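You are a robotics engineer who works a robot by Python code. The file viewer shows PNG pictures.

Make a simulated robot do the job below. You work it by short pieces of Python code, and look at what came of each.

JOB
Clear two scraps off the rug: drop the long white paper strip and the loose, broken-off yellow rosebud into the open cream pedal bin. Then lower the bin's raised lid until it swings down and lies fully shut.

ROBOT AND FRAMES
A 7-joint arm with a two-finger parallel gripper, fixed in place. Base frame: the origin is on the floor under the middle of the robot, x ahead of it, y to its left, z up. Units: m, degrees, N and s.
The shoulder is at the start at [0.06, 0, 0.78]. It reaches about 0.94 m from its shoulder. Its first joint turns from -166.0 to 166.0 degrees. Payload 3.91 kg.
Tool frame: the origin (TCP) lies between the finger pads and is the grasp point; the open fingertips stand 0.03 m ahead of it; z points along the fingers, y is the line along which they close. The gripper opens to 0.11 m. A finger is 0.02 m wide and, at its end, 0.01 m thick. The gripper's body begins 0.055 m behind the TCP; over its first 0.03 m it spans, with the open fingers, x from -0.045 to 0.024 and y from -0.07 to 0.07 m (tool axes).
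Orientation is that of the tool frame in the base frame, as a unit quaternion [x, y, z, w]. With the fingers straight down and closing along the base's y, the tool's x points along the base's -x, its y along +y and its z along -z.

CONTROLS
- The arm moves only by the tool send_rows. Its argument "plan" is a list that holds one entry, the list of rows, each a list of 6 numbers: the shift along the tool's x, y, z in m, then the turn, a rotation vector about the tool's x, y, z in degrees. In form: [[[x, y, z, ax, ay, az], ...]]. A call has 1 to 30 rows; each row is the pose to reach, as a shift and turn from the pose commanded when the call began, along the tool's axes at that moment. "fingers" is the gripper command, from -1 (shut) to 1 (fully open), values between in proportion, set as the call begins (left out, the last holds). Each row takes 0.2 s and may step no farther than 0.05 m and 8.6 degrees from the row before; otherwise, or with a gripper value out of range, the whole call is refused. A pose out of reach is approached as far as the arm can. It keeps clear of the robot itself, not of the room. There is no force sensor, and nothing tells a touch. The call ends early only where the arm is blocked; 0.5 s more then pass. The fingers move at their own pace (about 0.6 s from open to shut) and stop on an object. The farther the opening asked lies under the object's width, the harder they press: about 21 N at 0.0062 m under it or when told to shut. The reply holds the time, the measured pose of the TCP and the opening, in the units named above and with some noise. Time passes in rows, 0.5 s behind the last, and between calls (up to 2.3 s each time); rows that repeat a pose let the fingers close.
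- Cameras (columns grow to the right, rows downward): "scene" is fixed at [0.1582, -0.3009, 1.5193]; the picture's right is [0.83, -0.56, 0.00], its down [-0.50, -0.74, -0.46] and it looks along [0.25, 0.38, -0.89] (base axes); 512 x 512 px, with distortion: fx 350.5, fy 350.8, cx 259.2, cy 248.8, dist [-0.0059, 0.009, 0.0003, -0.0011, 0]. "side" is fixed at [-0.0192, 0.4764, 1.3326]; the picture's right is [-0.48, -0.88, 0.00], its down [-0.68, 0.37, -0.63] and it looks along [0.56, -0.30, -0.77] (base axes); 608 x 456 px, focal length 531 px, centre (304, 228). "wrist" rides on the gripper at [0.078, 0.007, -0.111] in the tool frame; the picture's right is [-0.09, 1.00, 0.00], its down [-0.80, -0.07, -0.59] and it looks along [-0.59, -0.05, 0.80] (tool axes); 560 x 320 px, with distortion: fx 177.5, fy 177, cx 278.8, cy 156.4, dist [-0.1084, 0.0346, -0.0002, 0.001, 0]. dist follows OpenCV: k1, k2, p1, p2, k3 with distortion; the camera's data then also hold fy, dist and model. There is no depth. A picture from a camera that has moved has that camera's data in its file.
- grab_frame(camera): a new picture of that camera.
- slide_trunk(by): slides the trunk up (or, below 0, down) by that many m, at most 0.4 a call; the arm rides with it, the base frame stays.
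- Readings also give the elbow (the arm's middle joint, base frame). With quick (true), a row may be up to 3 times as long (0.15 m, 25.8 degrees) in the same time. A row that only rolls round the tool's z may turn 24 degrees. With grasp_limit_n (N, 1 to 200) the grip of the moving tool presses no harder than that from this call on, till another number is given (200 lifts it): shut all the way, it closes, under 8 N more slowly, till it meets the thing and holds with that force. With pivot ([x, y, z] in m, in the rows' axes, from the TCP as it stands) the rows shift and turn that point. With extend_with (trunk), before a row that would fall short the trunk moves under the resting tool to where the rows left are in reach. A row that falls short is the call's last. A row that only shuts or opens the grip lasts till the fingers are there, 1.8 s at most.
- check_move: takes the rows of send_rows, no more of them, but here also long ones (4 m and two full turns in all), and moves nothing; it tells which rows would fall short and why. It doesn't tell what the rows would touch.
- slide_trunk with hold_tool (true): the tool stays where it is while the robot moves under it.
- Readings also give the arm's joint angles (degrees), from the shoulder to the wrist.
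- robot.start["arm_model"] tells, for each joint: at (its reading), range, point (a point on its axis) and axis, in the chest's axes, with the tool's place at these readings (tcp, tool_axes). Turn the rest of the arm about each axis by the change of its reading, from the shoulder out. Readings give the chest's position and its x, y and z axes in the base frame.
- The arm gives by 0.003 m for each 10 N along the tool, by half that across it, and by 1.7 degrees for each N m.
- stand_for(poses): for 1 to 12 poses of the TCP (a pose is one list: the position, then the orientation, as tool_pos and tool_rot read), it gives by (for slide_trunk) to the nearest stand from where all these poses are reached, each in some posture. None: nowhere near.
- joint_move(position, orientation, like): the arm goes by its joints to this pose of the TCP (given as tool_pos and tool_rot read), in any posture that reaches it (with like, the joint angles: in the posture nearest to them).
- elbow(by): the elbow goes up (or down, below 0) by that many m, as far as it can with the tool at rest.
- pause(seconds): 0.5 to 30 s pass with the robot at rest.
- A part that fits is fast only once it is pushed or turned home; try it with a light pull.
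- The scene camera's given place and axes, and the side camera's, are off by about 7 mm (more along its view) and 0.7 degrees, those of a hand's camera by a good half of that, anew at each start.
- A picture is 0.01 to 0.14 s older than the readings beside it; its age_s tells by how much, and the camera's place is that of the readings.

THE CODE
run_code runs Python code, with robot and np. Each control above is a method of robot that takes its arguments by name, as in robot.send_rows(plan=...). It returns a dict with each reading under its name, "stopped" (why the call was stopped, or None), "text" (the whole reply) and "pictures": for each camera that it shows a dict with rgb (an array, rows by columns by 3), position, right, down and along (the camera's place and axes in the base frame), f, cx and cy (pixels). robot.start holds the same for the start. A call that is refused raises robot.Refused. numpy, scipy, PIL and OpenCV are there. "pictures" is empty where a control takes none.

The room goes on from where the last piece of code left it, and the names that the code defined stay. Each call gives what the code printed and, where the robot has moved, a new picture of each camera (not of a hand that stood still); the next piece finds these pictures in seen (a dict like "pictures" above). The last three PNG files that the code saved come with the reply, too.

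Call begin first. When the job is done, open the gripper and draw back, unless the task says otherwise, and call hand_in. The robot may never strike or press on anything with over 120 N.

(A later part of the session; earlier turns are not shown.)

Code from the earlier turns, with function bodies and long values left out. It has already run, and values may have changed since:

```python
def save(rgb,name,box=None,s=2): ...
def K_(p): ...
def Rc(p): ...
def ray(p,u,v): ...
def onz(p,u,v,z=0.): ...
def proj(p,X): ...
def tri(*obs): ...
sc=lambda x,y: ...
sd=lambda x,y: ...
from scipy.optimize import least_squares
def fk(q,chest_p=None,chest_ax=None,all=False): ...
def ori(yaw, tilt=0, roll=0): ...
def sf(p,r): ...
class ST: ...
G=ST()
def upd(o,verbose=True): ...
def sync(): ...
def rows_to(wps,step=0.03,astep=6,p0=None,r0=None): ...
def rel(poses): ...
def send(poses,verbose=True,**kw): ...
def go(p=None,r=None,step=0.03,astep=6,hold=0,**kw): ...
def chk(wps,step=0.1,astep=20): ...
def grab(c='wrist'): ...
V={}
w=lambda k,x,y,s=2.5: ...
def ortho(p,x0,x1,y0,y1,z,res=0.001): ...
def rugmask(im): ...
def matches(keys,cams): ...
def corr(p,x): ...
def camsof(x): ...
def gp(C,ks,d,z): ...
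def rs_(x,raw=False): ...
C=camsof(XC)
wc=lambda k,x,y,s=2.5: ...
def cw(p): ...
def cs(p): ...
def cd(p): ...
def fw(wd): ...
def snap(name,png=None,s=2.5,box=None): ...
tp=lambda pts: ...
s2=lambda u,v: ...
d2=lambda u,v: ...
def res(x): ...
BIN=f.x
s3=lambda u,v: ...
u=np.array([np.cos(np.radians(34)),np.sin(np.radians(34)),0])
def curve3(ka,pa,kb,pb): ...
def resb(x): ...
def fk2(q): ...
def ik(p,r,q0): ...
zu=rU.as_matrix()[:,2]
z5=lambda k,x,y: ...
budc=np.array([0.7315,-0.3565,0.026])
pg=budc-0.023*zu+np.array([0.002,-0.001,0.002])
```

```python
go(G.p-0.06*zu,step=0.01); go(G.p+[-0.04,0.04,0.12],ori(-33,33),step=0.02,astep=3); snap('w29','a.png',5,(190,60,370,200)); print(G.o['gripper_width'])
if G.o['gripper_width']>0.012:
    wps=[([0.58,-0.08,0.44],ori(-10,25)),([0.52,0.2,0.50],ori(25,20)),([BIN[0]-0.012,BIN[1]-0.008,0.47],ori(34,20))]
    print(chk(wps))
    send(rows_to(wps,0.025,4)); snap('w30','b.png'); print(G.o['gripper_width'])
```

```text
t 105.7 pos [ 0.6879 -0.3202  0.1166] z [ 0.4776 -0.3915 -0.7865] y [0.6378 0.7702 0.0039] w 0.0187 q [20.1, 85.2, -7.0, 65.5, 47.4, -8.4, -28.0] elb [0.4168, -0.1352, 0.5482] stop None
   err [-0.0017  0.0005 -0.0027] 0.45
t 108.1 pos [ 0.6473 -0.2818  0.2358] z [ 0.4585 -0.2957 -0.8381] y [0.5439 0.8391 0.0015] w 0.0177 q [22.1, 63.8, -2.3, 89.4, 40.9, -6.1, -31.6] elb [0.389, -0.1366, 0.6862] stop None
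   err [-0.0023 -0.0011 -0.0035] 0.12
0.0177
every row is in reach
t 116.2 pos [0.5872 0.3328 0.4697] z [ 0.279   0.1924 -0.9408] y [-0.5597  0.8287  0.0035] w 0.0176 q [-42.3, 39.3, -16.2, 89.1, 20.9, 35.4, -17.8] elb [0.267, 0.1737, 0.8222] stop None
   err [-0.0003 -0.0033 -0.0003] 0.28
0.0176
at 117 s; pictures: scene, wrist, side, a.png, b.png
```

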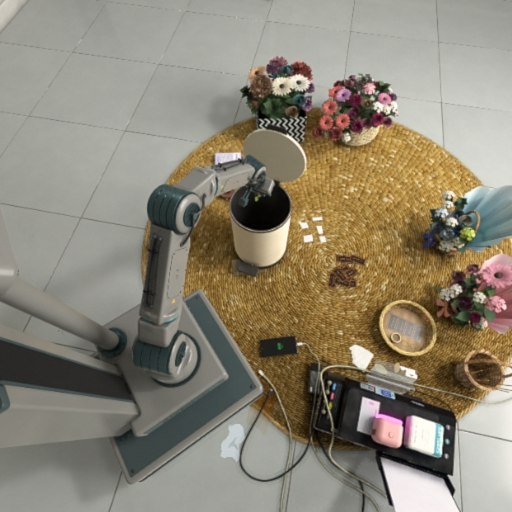

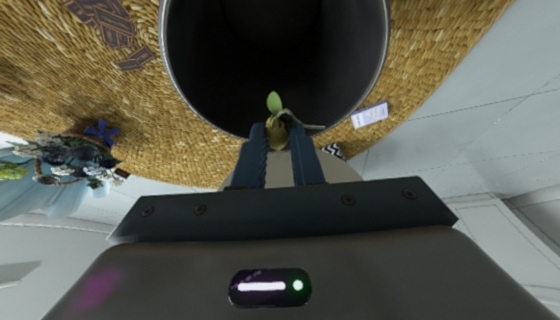

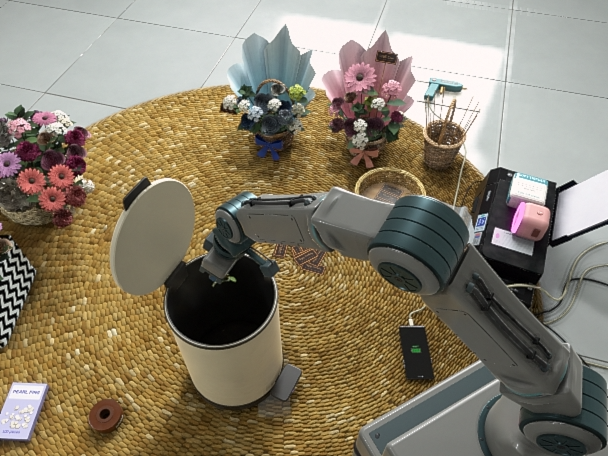

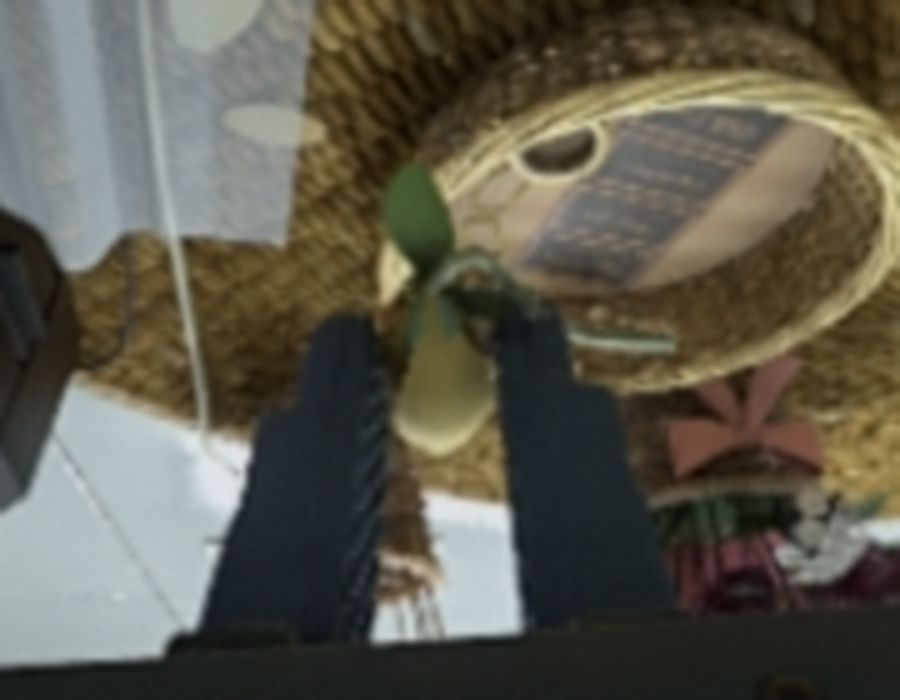

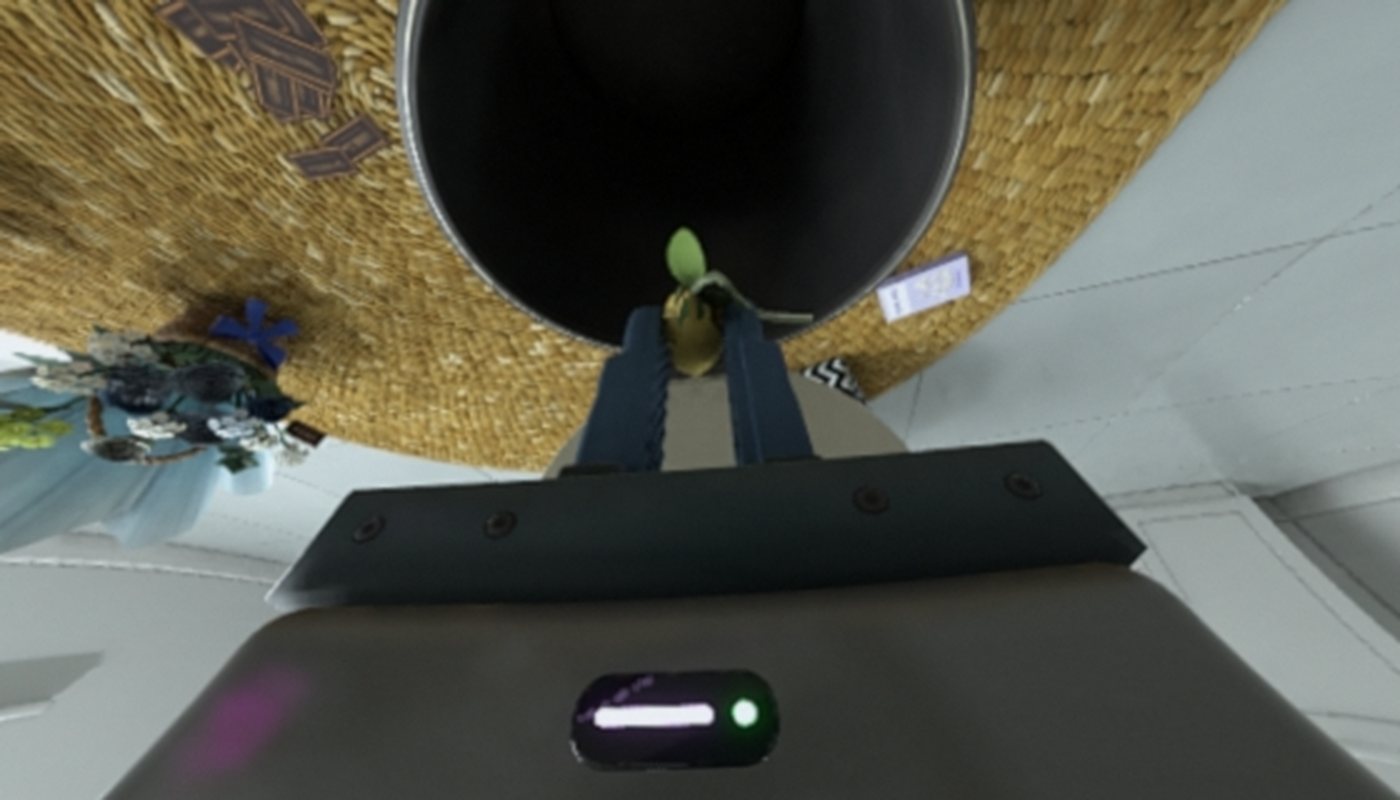

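```python
go([BIN[0],BIN[1],0.335],ori(34,10),step=0.015,astep=3,hold=1)
go(hold=7,fingers=fw(0.085))
go(G.p+[0,0,0.10],step=0.02)
go([BIN[0]+0.02*u[0],BIN[1]+0.02*u[1],0.45],ori(34,-4),step=0.02,astep=4); snap('w31','b.png')
im=V['w31']['rgb'].astype(float); save(np.clip((im/255)**0.55*255,0,255),'a.png',(200,0,360,130),6)
```

```text
t 119.1 pos [0.5995 0.3419 0.3346] z [ 0.1446  0.1001 -0.9844] y [-0.5556  0.8314  0.0029] w 0.0176 q [-40.3, 56.7, -13.9, 78.2, 20.3, 38.2, -15.4] elb [0.3238, 0.211, 0.7302] stop None
   err [ 0.     -0.0022 -0.0004] 0.32
t 121.2 pos [0.5992 0.3419 0.3346] z [ 0.1369  0.0977 -0.9858] y [-0.5553  0.8316  0.0053] w 0.0846 q [-40.1, 56.9, -13.8, 77.8, 20.3, 39.0, -15.4] elb [0.322, 0.2099, 0.7332] stop None
   err [-0.0003 -0.0022 -0.0004] 0.52
t 122.8 pos [0.5999 0.344  0.4334] z [ 0.1364  0.0997 -0.9856] y [-0.5559  0.8312  0.0071] w 0.0846 q [-41.9, 48.7, -17.3, 76.5, 19.1, 48.9, -14.1] elb [0.2981, 0.1992, 0.7804] stop None
   err [ 0.0004 -0.0001 -0.0016] 0.54
t 124.6 pos [0.6156 0.3541 0.4473] z [-0.0591 -0.039  -0.9975] y [-0.5587  0.8293  0.0007] w 0.0846 q [-39.4, 59.6, -18.0, 51.6, 16.3, 75.8, -9.4] elb [0.3358, 0.2096, 0.718] stop None
   err [-0.0004 -0.0012 -0.0027] 0.08
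at 125 s; pictures: scene, wrist, side, b.png, a.png
```

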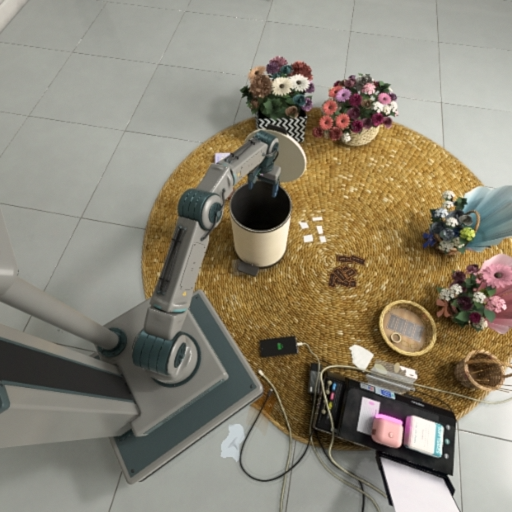

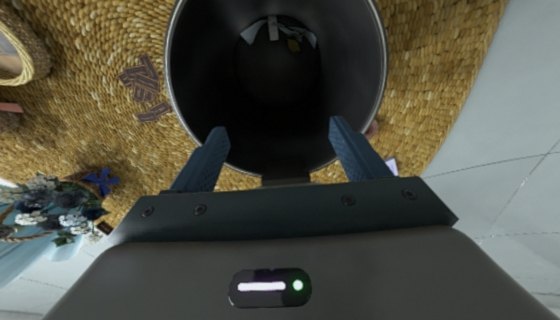

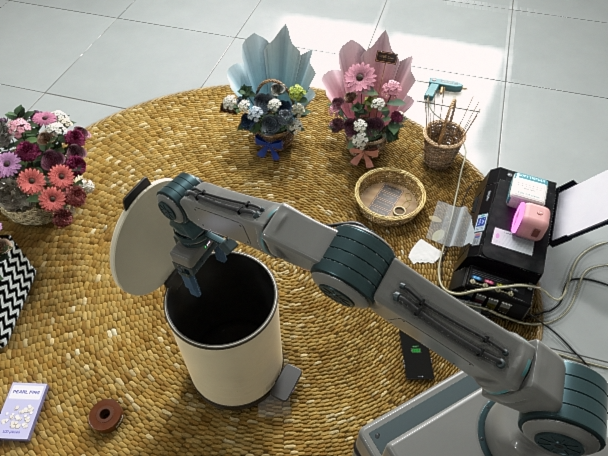

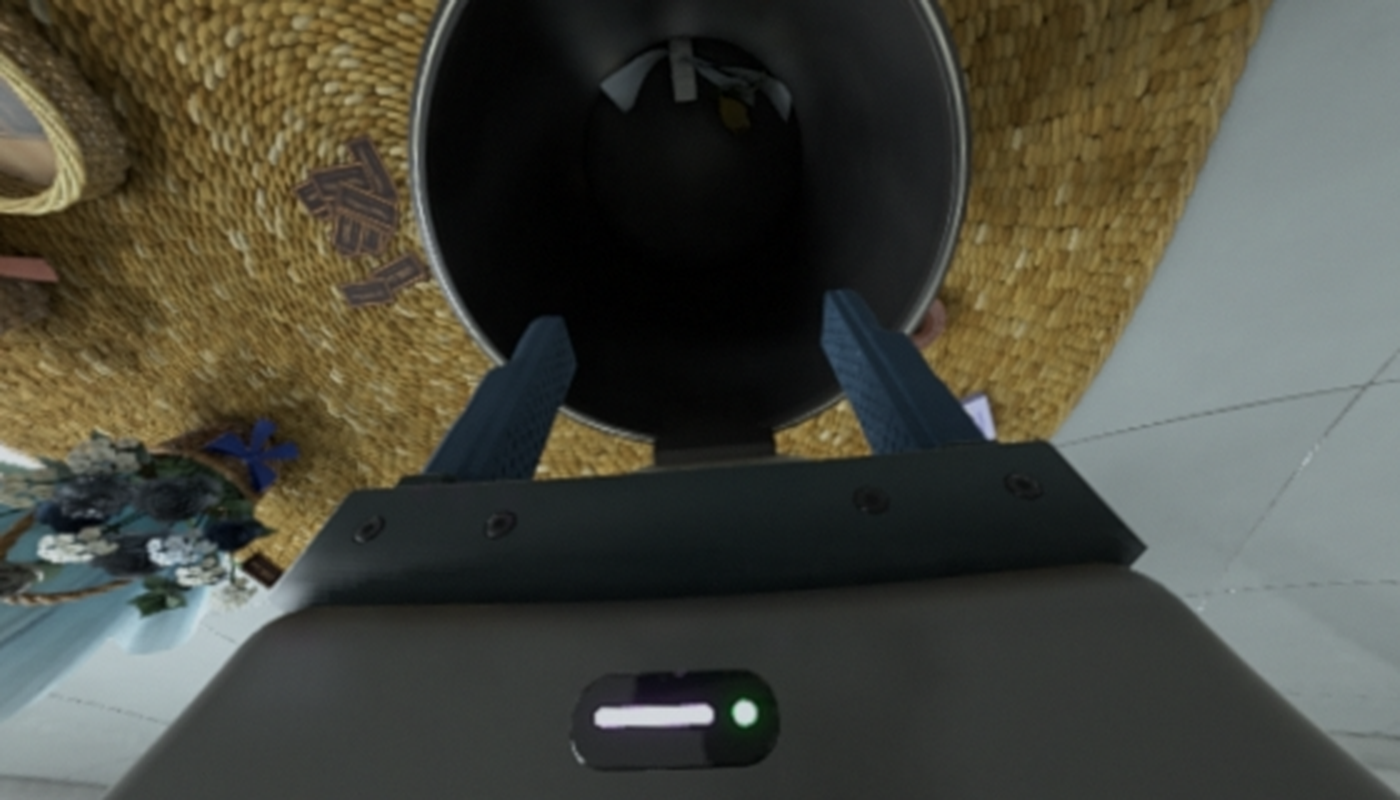

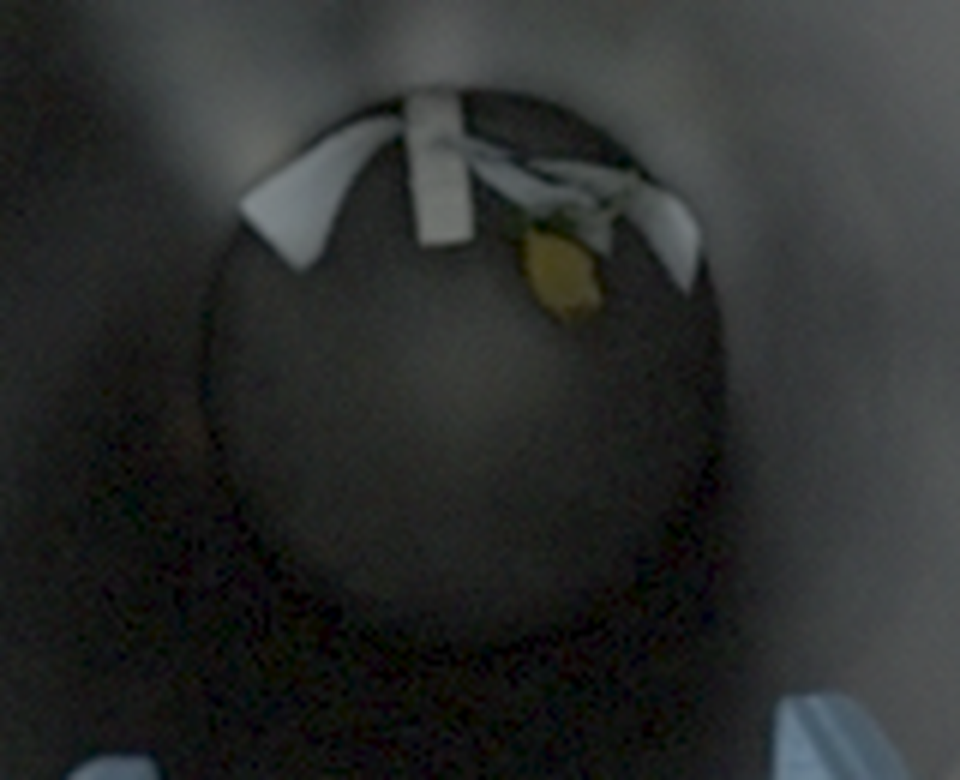

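```python
u=np.array([np.cos(np.radians(35)),np.sin(np.radians(35)),0]); vv=np.array([-u[1],u[0],0]); ez=np.array([0,0,1.])
BC=np.array([BIN[0],BIN[1],0])
def B3(a,z,b=0): return BC+a*u+b*vv+z*ez
def toB(X): return np.array([(X-BC)@u,(X-BC)@vv,X[2]])
go(B3(-0.08,0.52),ori(35,30),step=0.025,astep=5)
o=robot.slide_trunk(by=0.2); upd(o); sync()
for roll in (90,-90):
    r=ori(35,33,roll)
    print(roll,r.as_matrix()[:,0],chk([(B3(-0.05,0.72),r),(B3(0.10,0.70),r),(B3(0.14,0.635),r),(B3(0.0,0.6),ori(35,40,roll)),(B3(-0.13,0.45),ori(35,65,roll)),(B3(-0.2,0.47),ori(35,65,roll))],0.08,15))
```

```text
t 127.5 pos [0.5356 0.2984 0.5194] z [ 0.4107  0.2846 -0.8662] y [-0.5706  0.8212 -0.0008] w 0.0846 q [-41.1, 23.9, -12.9, 108.4, 22.4, 20.8, -23.1] elb [0.2067, 0.1189, 0.8864] stop None
   err [ 0.0017  0.0001 -0.0006] 0.21
t 130.5 pos [0.535  0.2985 0.7195] z [ 0.4107  0.2846 -0.8662] y [-0.5706  0.8212 -0.0008] w 0.0846 q [-40.9, 24.2, -13.1, 107.7, 22.8, 21.2, -23.7] elb [0.2096, 0.1186, 1.086] stop None
90 [-0.5736  0.8192 -0.    ] every row is in reach
-90 [ 0.5736 -0.8192 -0.    ] every row is in reach
at 130 s; pictures: scene, wrist, side
```

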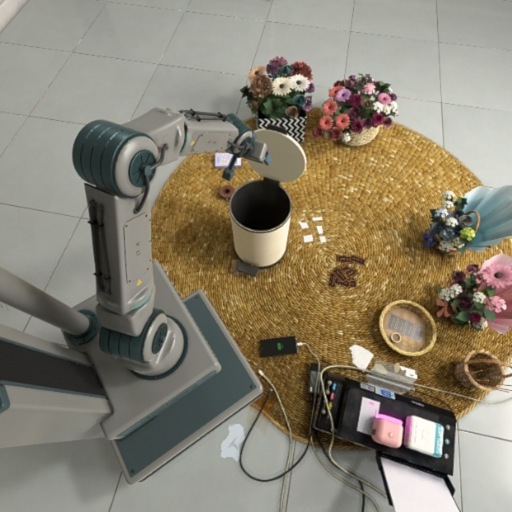

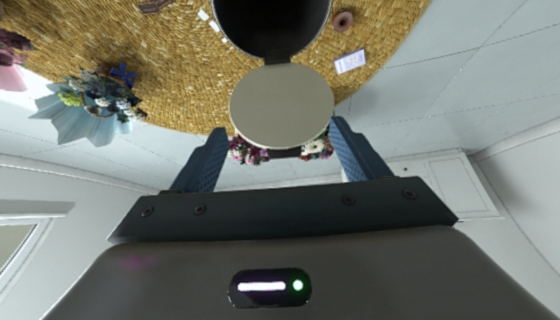

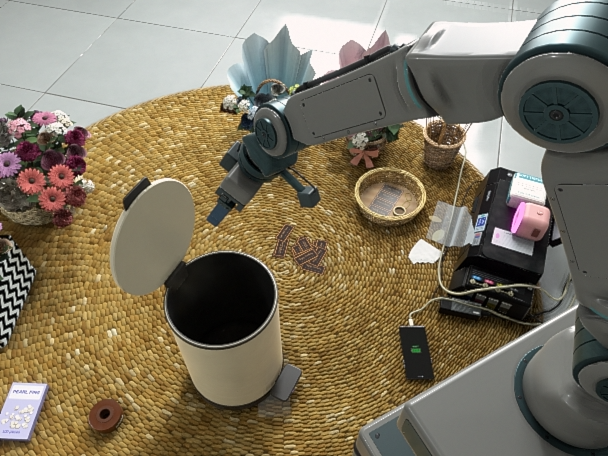

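```python
snap('w32')
rL=ori(35,33,-90)
go(B3(-0.04,0.735),rL,step=0.02,astep=7)
print(chk([(B3(0.09,0.735),rL),(B3(0.14,0.70),rL)],0.03))
go(B3(0.07,0.73),step=0.02); snap('w33','a.png')
go(B3(0.135,0.705),step=0.015); snap('w34','b.png')
```

```text
t 134.0 pos [0.5666 0.321  0.7348] z [ 0.4429  0.3124 -0.8404] y [-0.6871 -0.4839 -0.542 ] w 0.0846 q [-23.9, 27.2, 8.7, 100.9, -2.7, 20.5, -92.1] elb [0.2455, 0.09, 1.0776] stop None
   err [-0.0001 -0.0002 -0.0002] 0.25
every row is in reach
t 136.2 pos [0.6566 0.3832 0.729 ] z [ 0.4441  0.3114 -0.8401] y [-0.6899 -0.4795 -0.5424] w 0.0846 q [-26.6, 42.7, 7.9, 74.3, -4.8, 31.5, -90.5] elb [0.3115, 0.1329, 1.0084] stop None
   err [-0.0002 -0.0011 -0.001 ] 0.23
t 138.2 pos [0.7099 0.4207 0.7046] z [ 0.4441  0.3114 -0.8401] y [-0.6899 -0.4795 -0.5424] w 0.0846 q [-28.3, 56.1, 7.8, 53.0, -5.7, 39.5, -90.6] elb [0.3555, 0.164, 0.9319] stop None
   err [-0.0002 -0.0009 -0.0004] 0.23
at 139 s; pictures: scene, wrist, side, a.png, b.png
```

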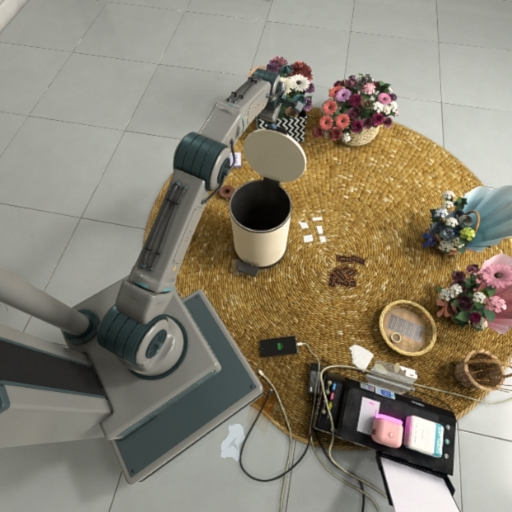

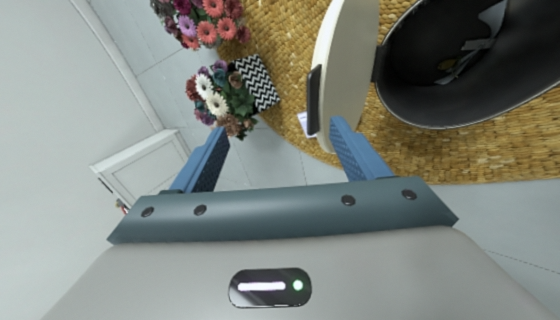

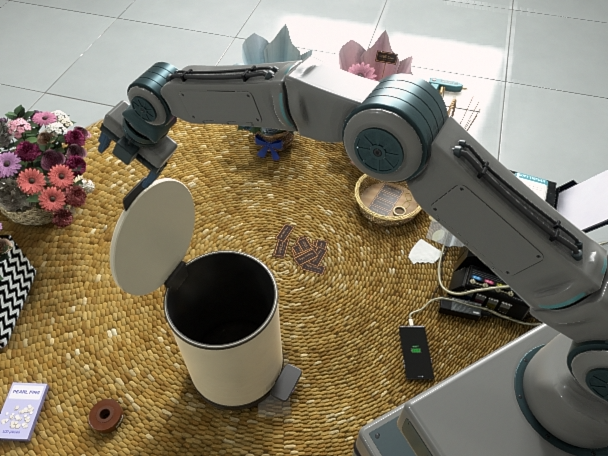

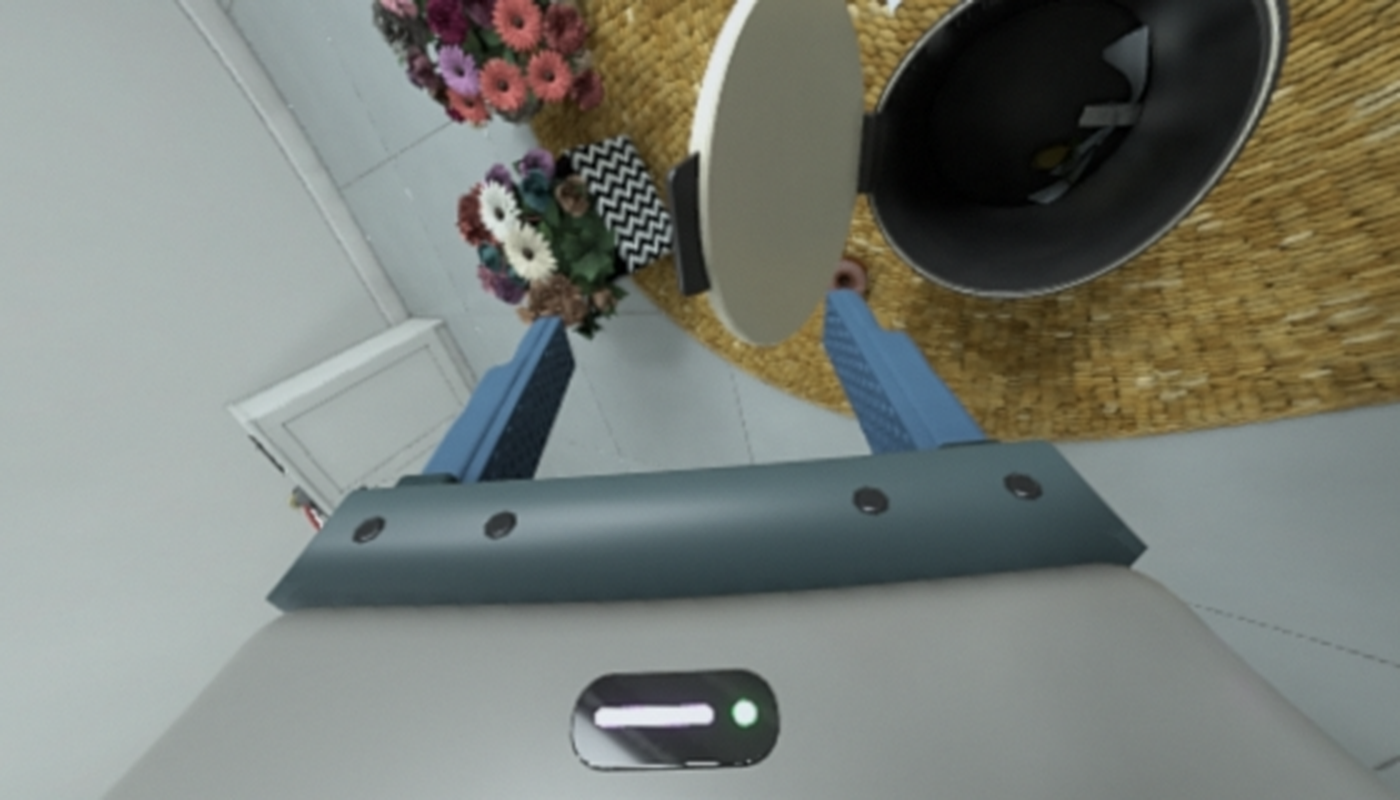

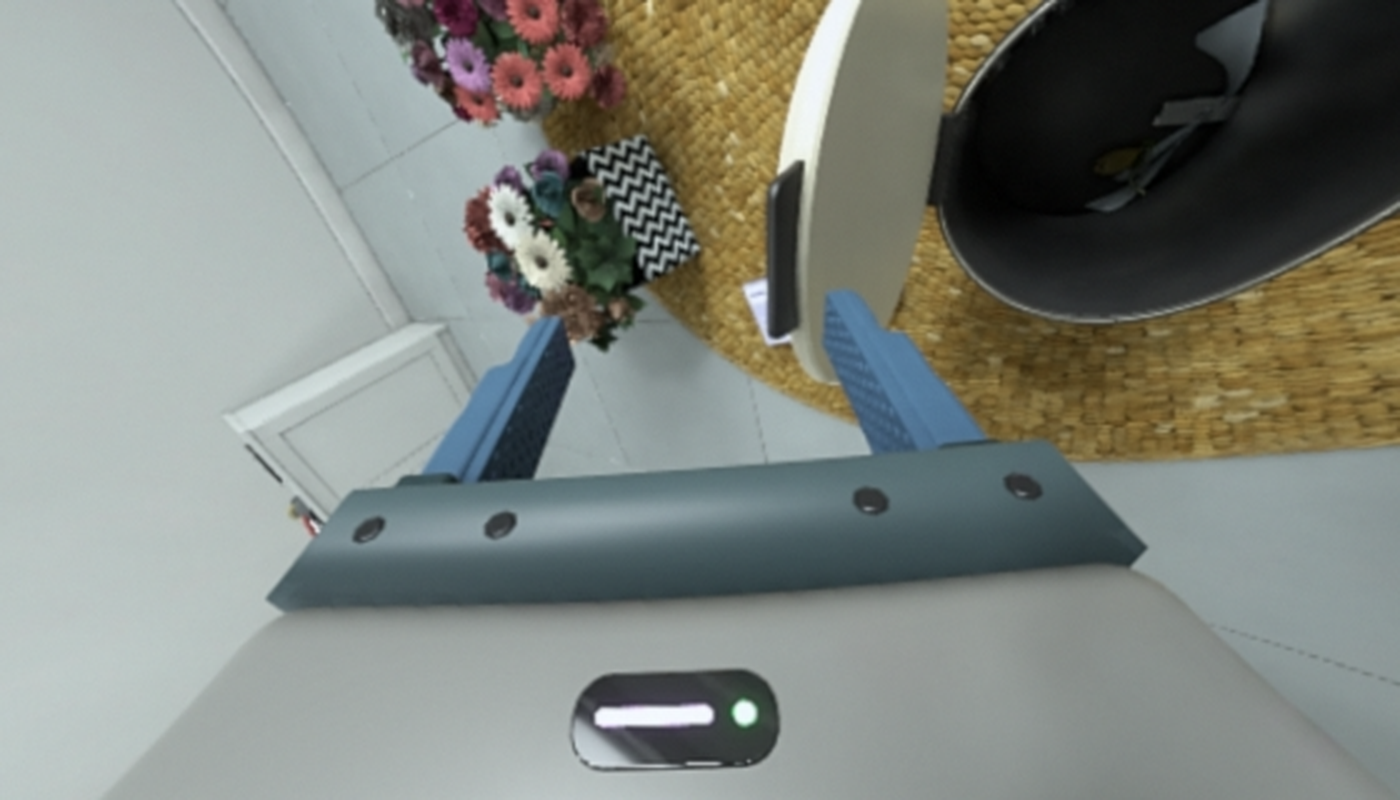

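```python
def tb(*o):
    X,e=tri(*o); return toB(X),e
print('tab top R',tb(wc('w33',674,172),wc('w34',772,184),s2(457,116),d2(220,70)))
print('tab top L',tb(wc('w33',686,294),wc('w34',774,337),s2(350,88),d2(133,160)))
print('tab base R',tb(wc('w33',698,153),wc('w34',804,161),d2(243,94)))
print('tab base L',tb(wc('w33',709,287),wc('w34',797,329),d2(144,203)))
print('hinge top R',tb(wc('w33',863,114),wc('w34',943,116),s2(418,430),d2(372,404),wc('w19',653,416)))
print('hinge top L',tb(wc('w33',858,194),wc('w34',928,205),s2(326,403),d2(298,490),wc('w19',768,405)))
save(V['w34']['rgb'],'a.png',(280,0,420,160),6)
save(V['w33']['rgb'],'b.png',(250,0,390,160),6)
# lid outline (inner face) on its plane
def lidres(x):
    n=np.cos(x[2])*u-np.sin(x[2])*ez; c=B3(x[0],x[1],x[4]); r=[]
    pts=[s2(*a) for a in [(205,215),(235,305),(300,385),(470,428),(545,390),(572,320),(545,240),(470,160),(260,132)]]+[d2(*a) for a in [(101,400),(130,500),(200,540),(270,512),(395,345),(418,220),(395,125),(320,83),(125,255)]]+[wc('w33',*a) for a in [(708,150),(725,60),(730,300),(770,344),(815,315),(850,230),(858,50)]]+[wc('w34',*a) for a in [(817,200),(830,100),(812,300),(920,260),(945,50)]]
    for p in pts:
        o,d=ray(*p);X=o+d*((c-o)@n)/(d@n); r.append((np.linalg.norm(X-c)-x[3])*abs(d@n))
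    return r
f=least_squares(lidres,[.135,.49,.1,.12,0]);print(f.x,np.degrees(f.x[2]),np.round(f.fun,4))
```

```text
tab top R (array([ 0.1498, -0.0334,  0.6233]), [0.0024, 0.0028, 0.0034, 0.0019])
tab top L (array([0.1484, 0.0325, 0.6248]), [0.0011, 0.0019, 0.0013, 0.0017])
tab base R (array([ 0.1461, -0.0397,  0.6015]), [0.0004, 0.0027, 0.0028])
tab base L (array([0.1457, 0.0378, 0.6021]), [0.0015, 0.0018, 0.0014])
hinge top R (array([ 0.1213, -0.0347,  0.3735]), [0.0025, 0.0022, 0.0029, 0.0038, 0.0022])
hinge top L (array([0.1211, 0.0321, 0.3734]), [0.0018, 0.0025, 0.0015, 0.0019, 0.0022])
[0.1279 0.4945 0.0739 0.1209 0.0004] 4.231776291529576 [-0.0006 -0.0057 -0.0004 -0.0003  0.0002  0.0015  0.0012  0.0034  0.0025
  0.0011  0.0014  0.0031  0.0017  0.0004 -0.0015 -0.0023 -0.0026  0.003
 -0.      0.0016 -0.005  -0.0021  0.0003 -0.0002  0.0004 -0.0029 -0.0005
 -0.0032  0.0046 -0.0011]
at 139 s; pictures: a.png, b.png
```

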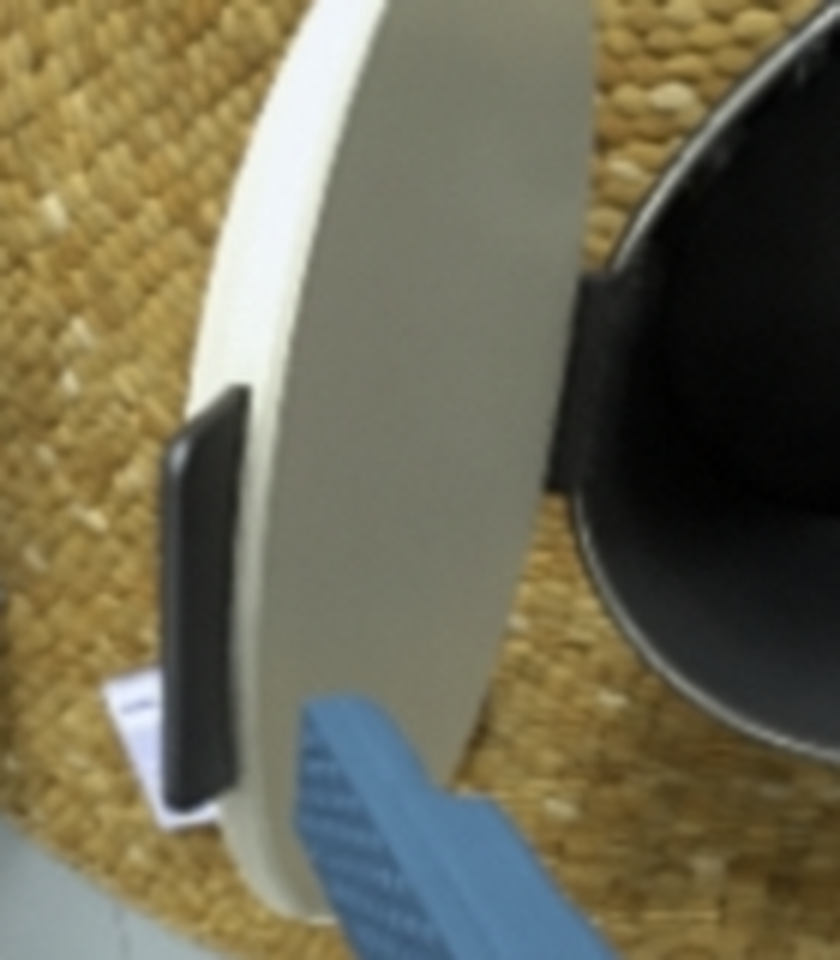

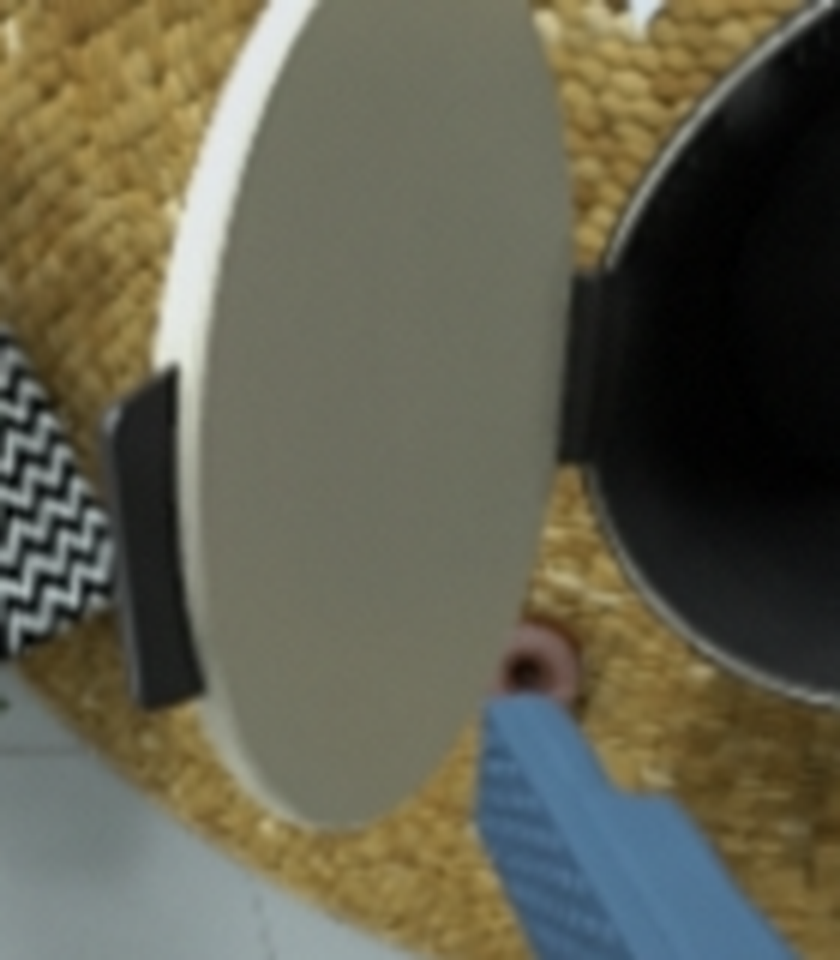

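```python
Ha,Hz,RL=0.126,0.368,0.257
def lidpose(th,tilt,ty,tz):
    T=B3(Ha-RL*np.cos(np.radians(th)),Hz+RL*np.sin(np.radians(th)))
    r=ori(35,tilt,-90); return T-r.apply([0,ty,tz]),r
p0,r0=lidpose(95,24,-0.017,0.0)
print(toB(p0),chk([(p0+0.075*ez,r0),(p0,r0)]+[lidpose(th,max(24,(90-th)*0.87),-0.012,0) for th in range(90,5,-10)],0.05,10))
go(p0+0.075*ez,r0,step=0.01,astep=3,fingers=fw(0.06))
go(p0+0.03*ez,step=0.008); snap('w35','a.png',5,(190,30,370,200))
go(p0,step=0.006,hold=1); snap('w36','b.png',5,(190,30,370,200))
save(grab('side')['rgb'],'c.png',(70,120,320,430),3.5)
```

```text
[ 0.1329 -0.      0.6171] every row is in reach
t 139.9 pos [0.7085 0.4202 0.6918] z [ 0.3341  0.2366 -0.9124] y [-0.7457 -0.5257 -0.4094] w 0.0697 q [-29.2, 62.5, 7.8, 39.8, -5.7, 54.9, -91.3] elb [0.367, 0.175, 0.8981] stop None
   err [ 0.0002 -0.0002 -0.0003] 0.27
t 141.6 pos [0.7076 0.4211 0.6453] z [ 0.3349  0.2382 -0.9116] y [-0.7452 -0.5251 -0.411 ] w 0.0606 q [-29.1, 64.3, 7.8, 43.9, -6.2, 49.0, -90.8] elb [0.368, 0.1827, 0.8846] stop None
   err [-0.0007  0.0007 -0.0018] 0.35
t 143.7 pos [0.7087 0.4195 0.6161] z [ 0.3349  0.2382 -0.9116] y [-0.7452 -0.5251 -0.411 ] w 0.0606 q [-29.1, 66.1, 7.8, 45.1, -6.5, 46.0, -90.7] elb [0.3757, 0.1789, 0.8756] stop None
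   err [ 0.0004 -0.0009 -0.001 ] 0.35
at 144 s; pictures: scene, wrist, side, a.png, b.png, c.png
```

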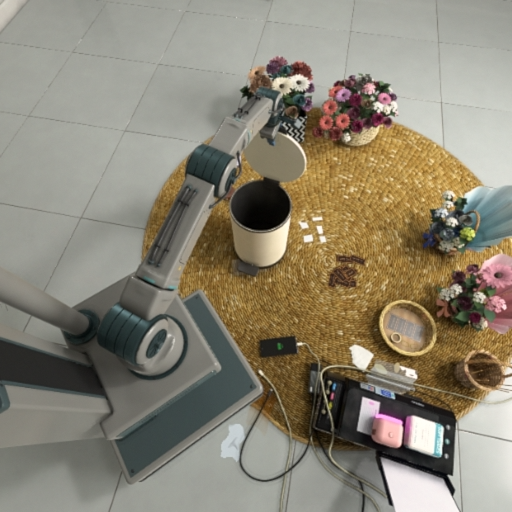

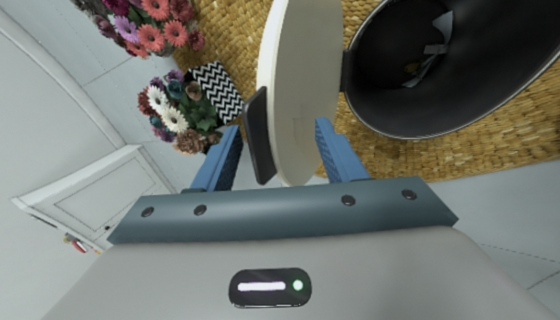

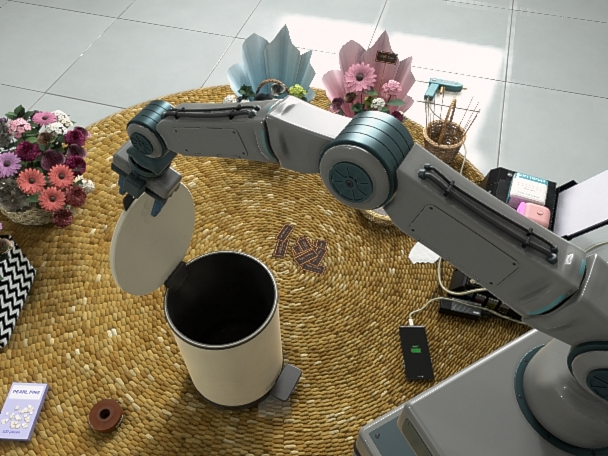

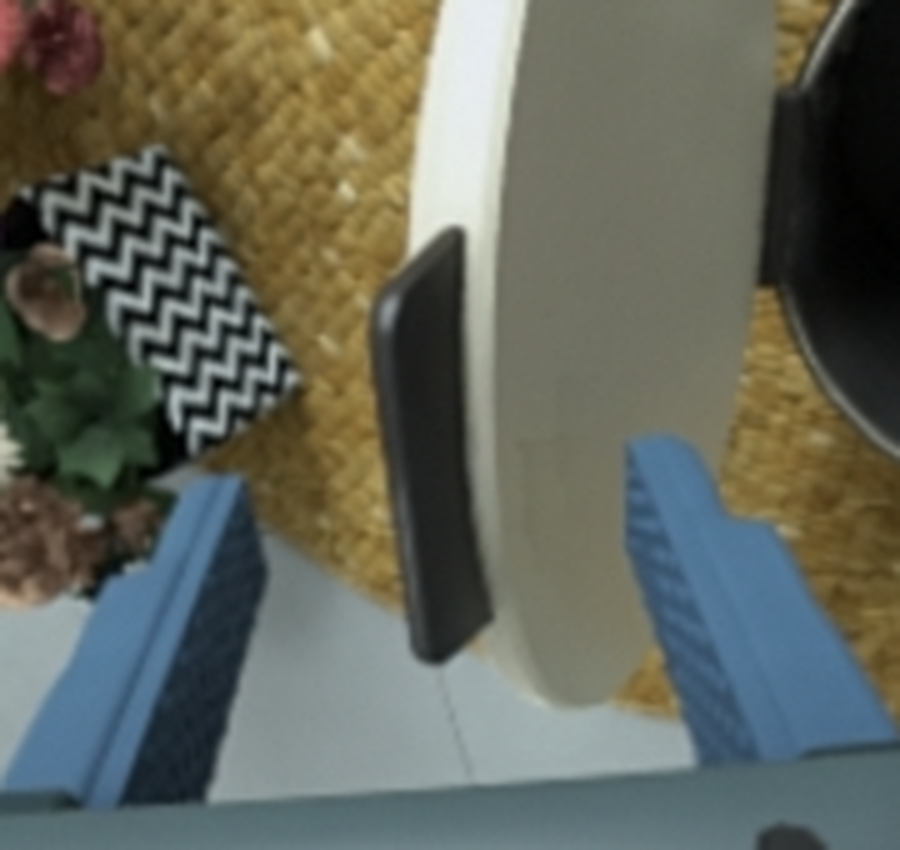

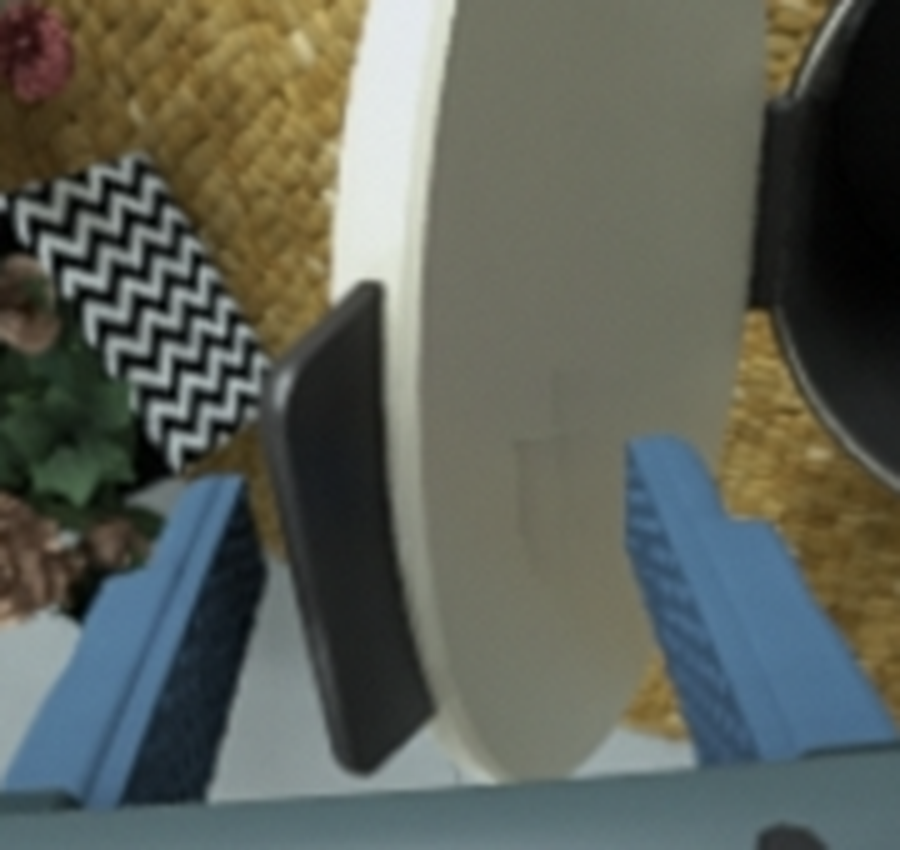

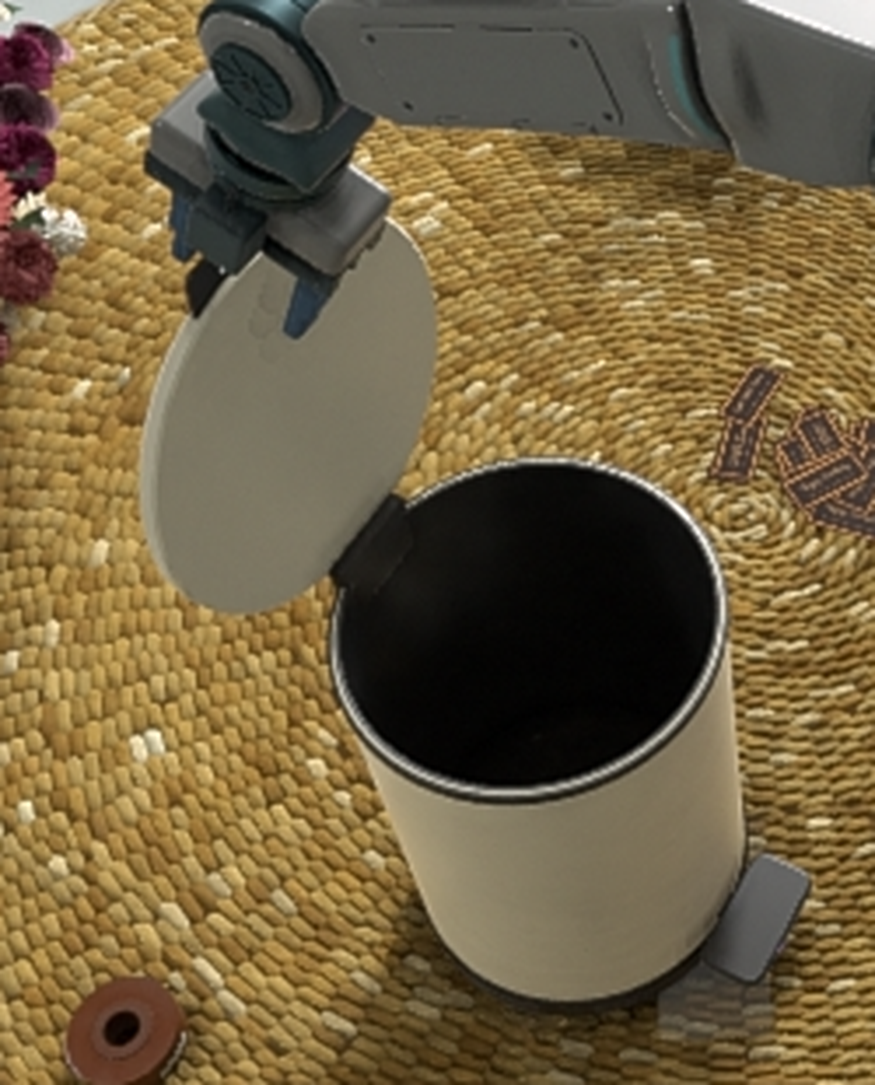

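```python
def tiltof(th): return max(24,(90-th)*0.87)
def arc(t0,t1,d=1.5,ty=-0.017,tz=-0.002):
    n=int(np.ceil(abs(t1-t0)/d)); return [lidpose(th,tiltof(th),ty,tz) for th in np.linspace(t0,t1,n+1)[1:]]
send(arc(95,78,1.0)); snap('w37','b.png',5,(190,30,370,200))
save(grab('side')['rgb'],'c.png',(70,120,320,430),3.5)
```

```text
t 148.0 pos [0.6462 0.3765 0.6102] z [ 0.3348  0.2386 -0.9116] y [-0.7441 -0.5265 -0.4112] w 0.0607 q [-28.0, 52.1, 6.2, 74.5, -4.7, 30.4, -90.7] elb [0.3433, 0.1556, 0.9574] stop None
   err [-0.0007 -0.0008 -0.0004] 0.42
at 148 s; pictures: scene, wrist, side, b.png, c.png
```

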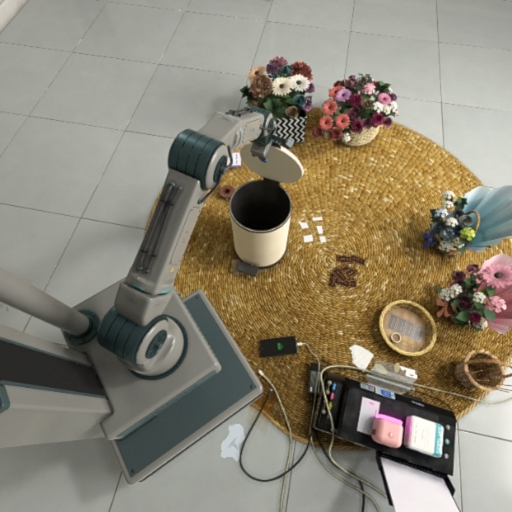

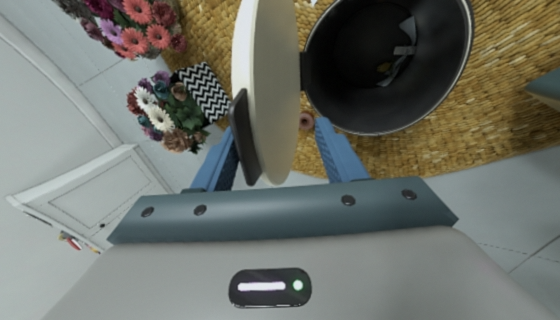

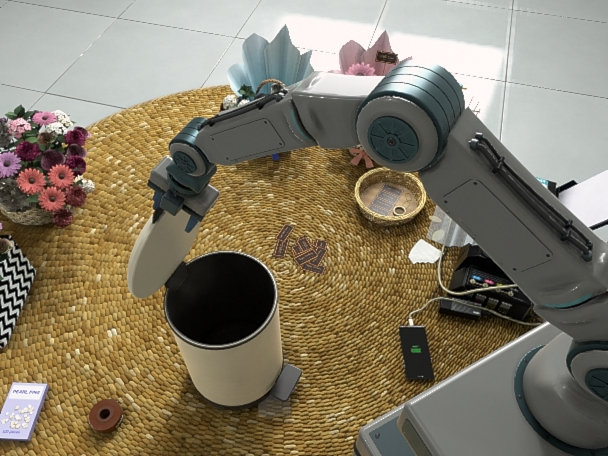

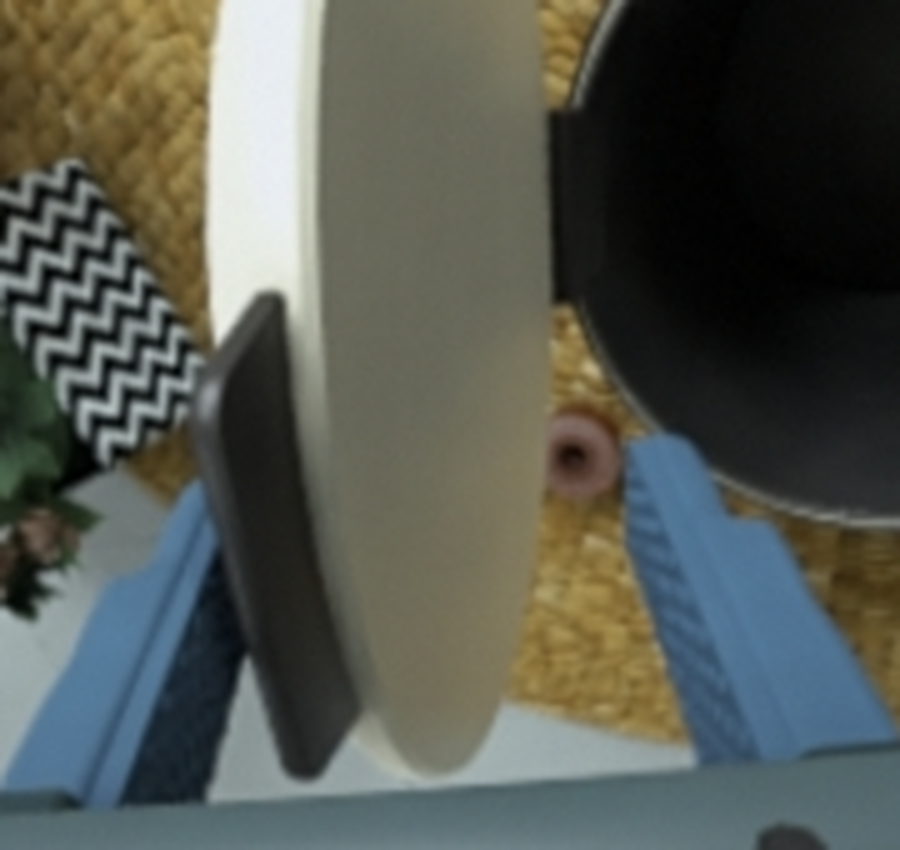

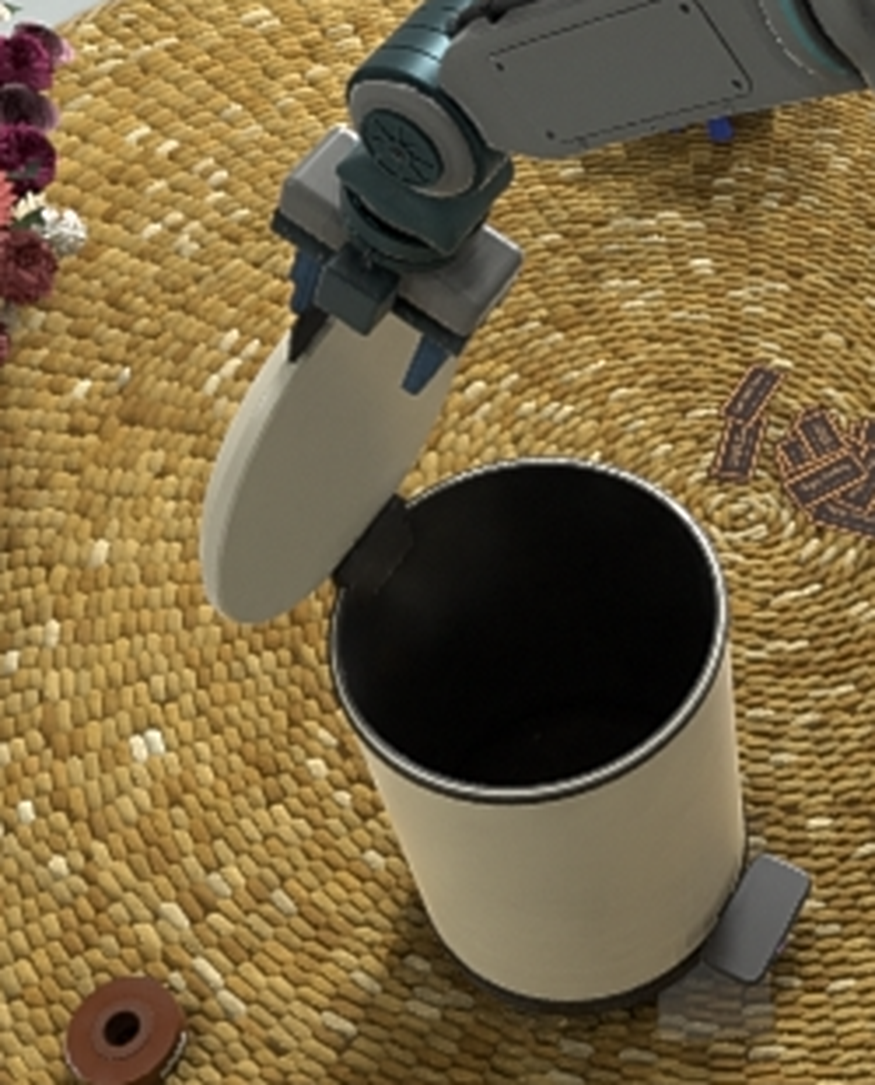

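```python
send(arc(78,50,1.2)); snap('w38','b.png',5,(190,30,370,200))
save(grab('side')['rgb'],'c.png',(70,120,320,430),3.5)
```

```text
t 153.6 pos [0.5575 0.3146 0.5555] z [ 0.4638  0.3288 -0.8227] y [-0.6746 -0.4709 -0.5685] w 0.0608 q [-27.1, 43.8, 4.5, 108.8, -7.4, -6.1, -87.8] elb [0.3166, 0.1347, 1.0031] stop None
   err [0.0006 0.0003 0.002 ] 0.25
at 154 s; pictures: scene, wrist, side, b.png, c.png
```

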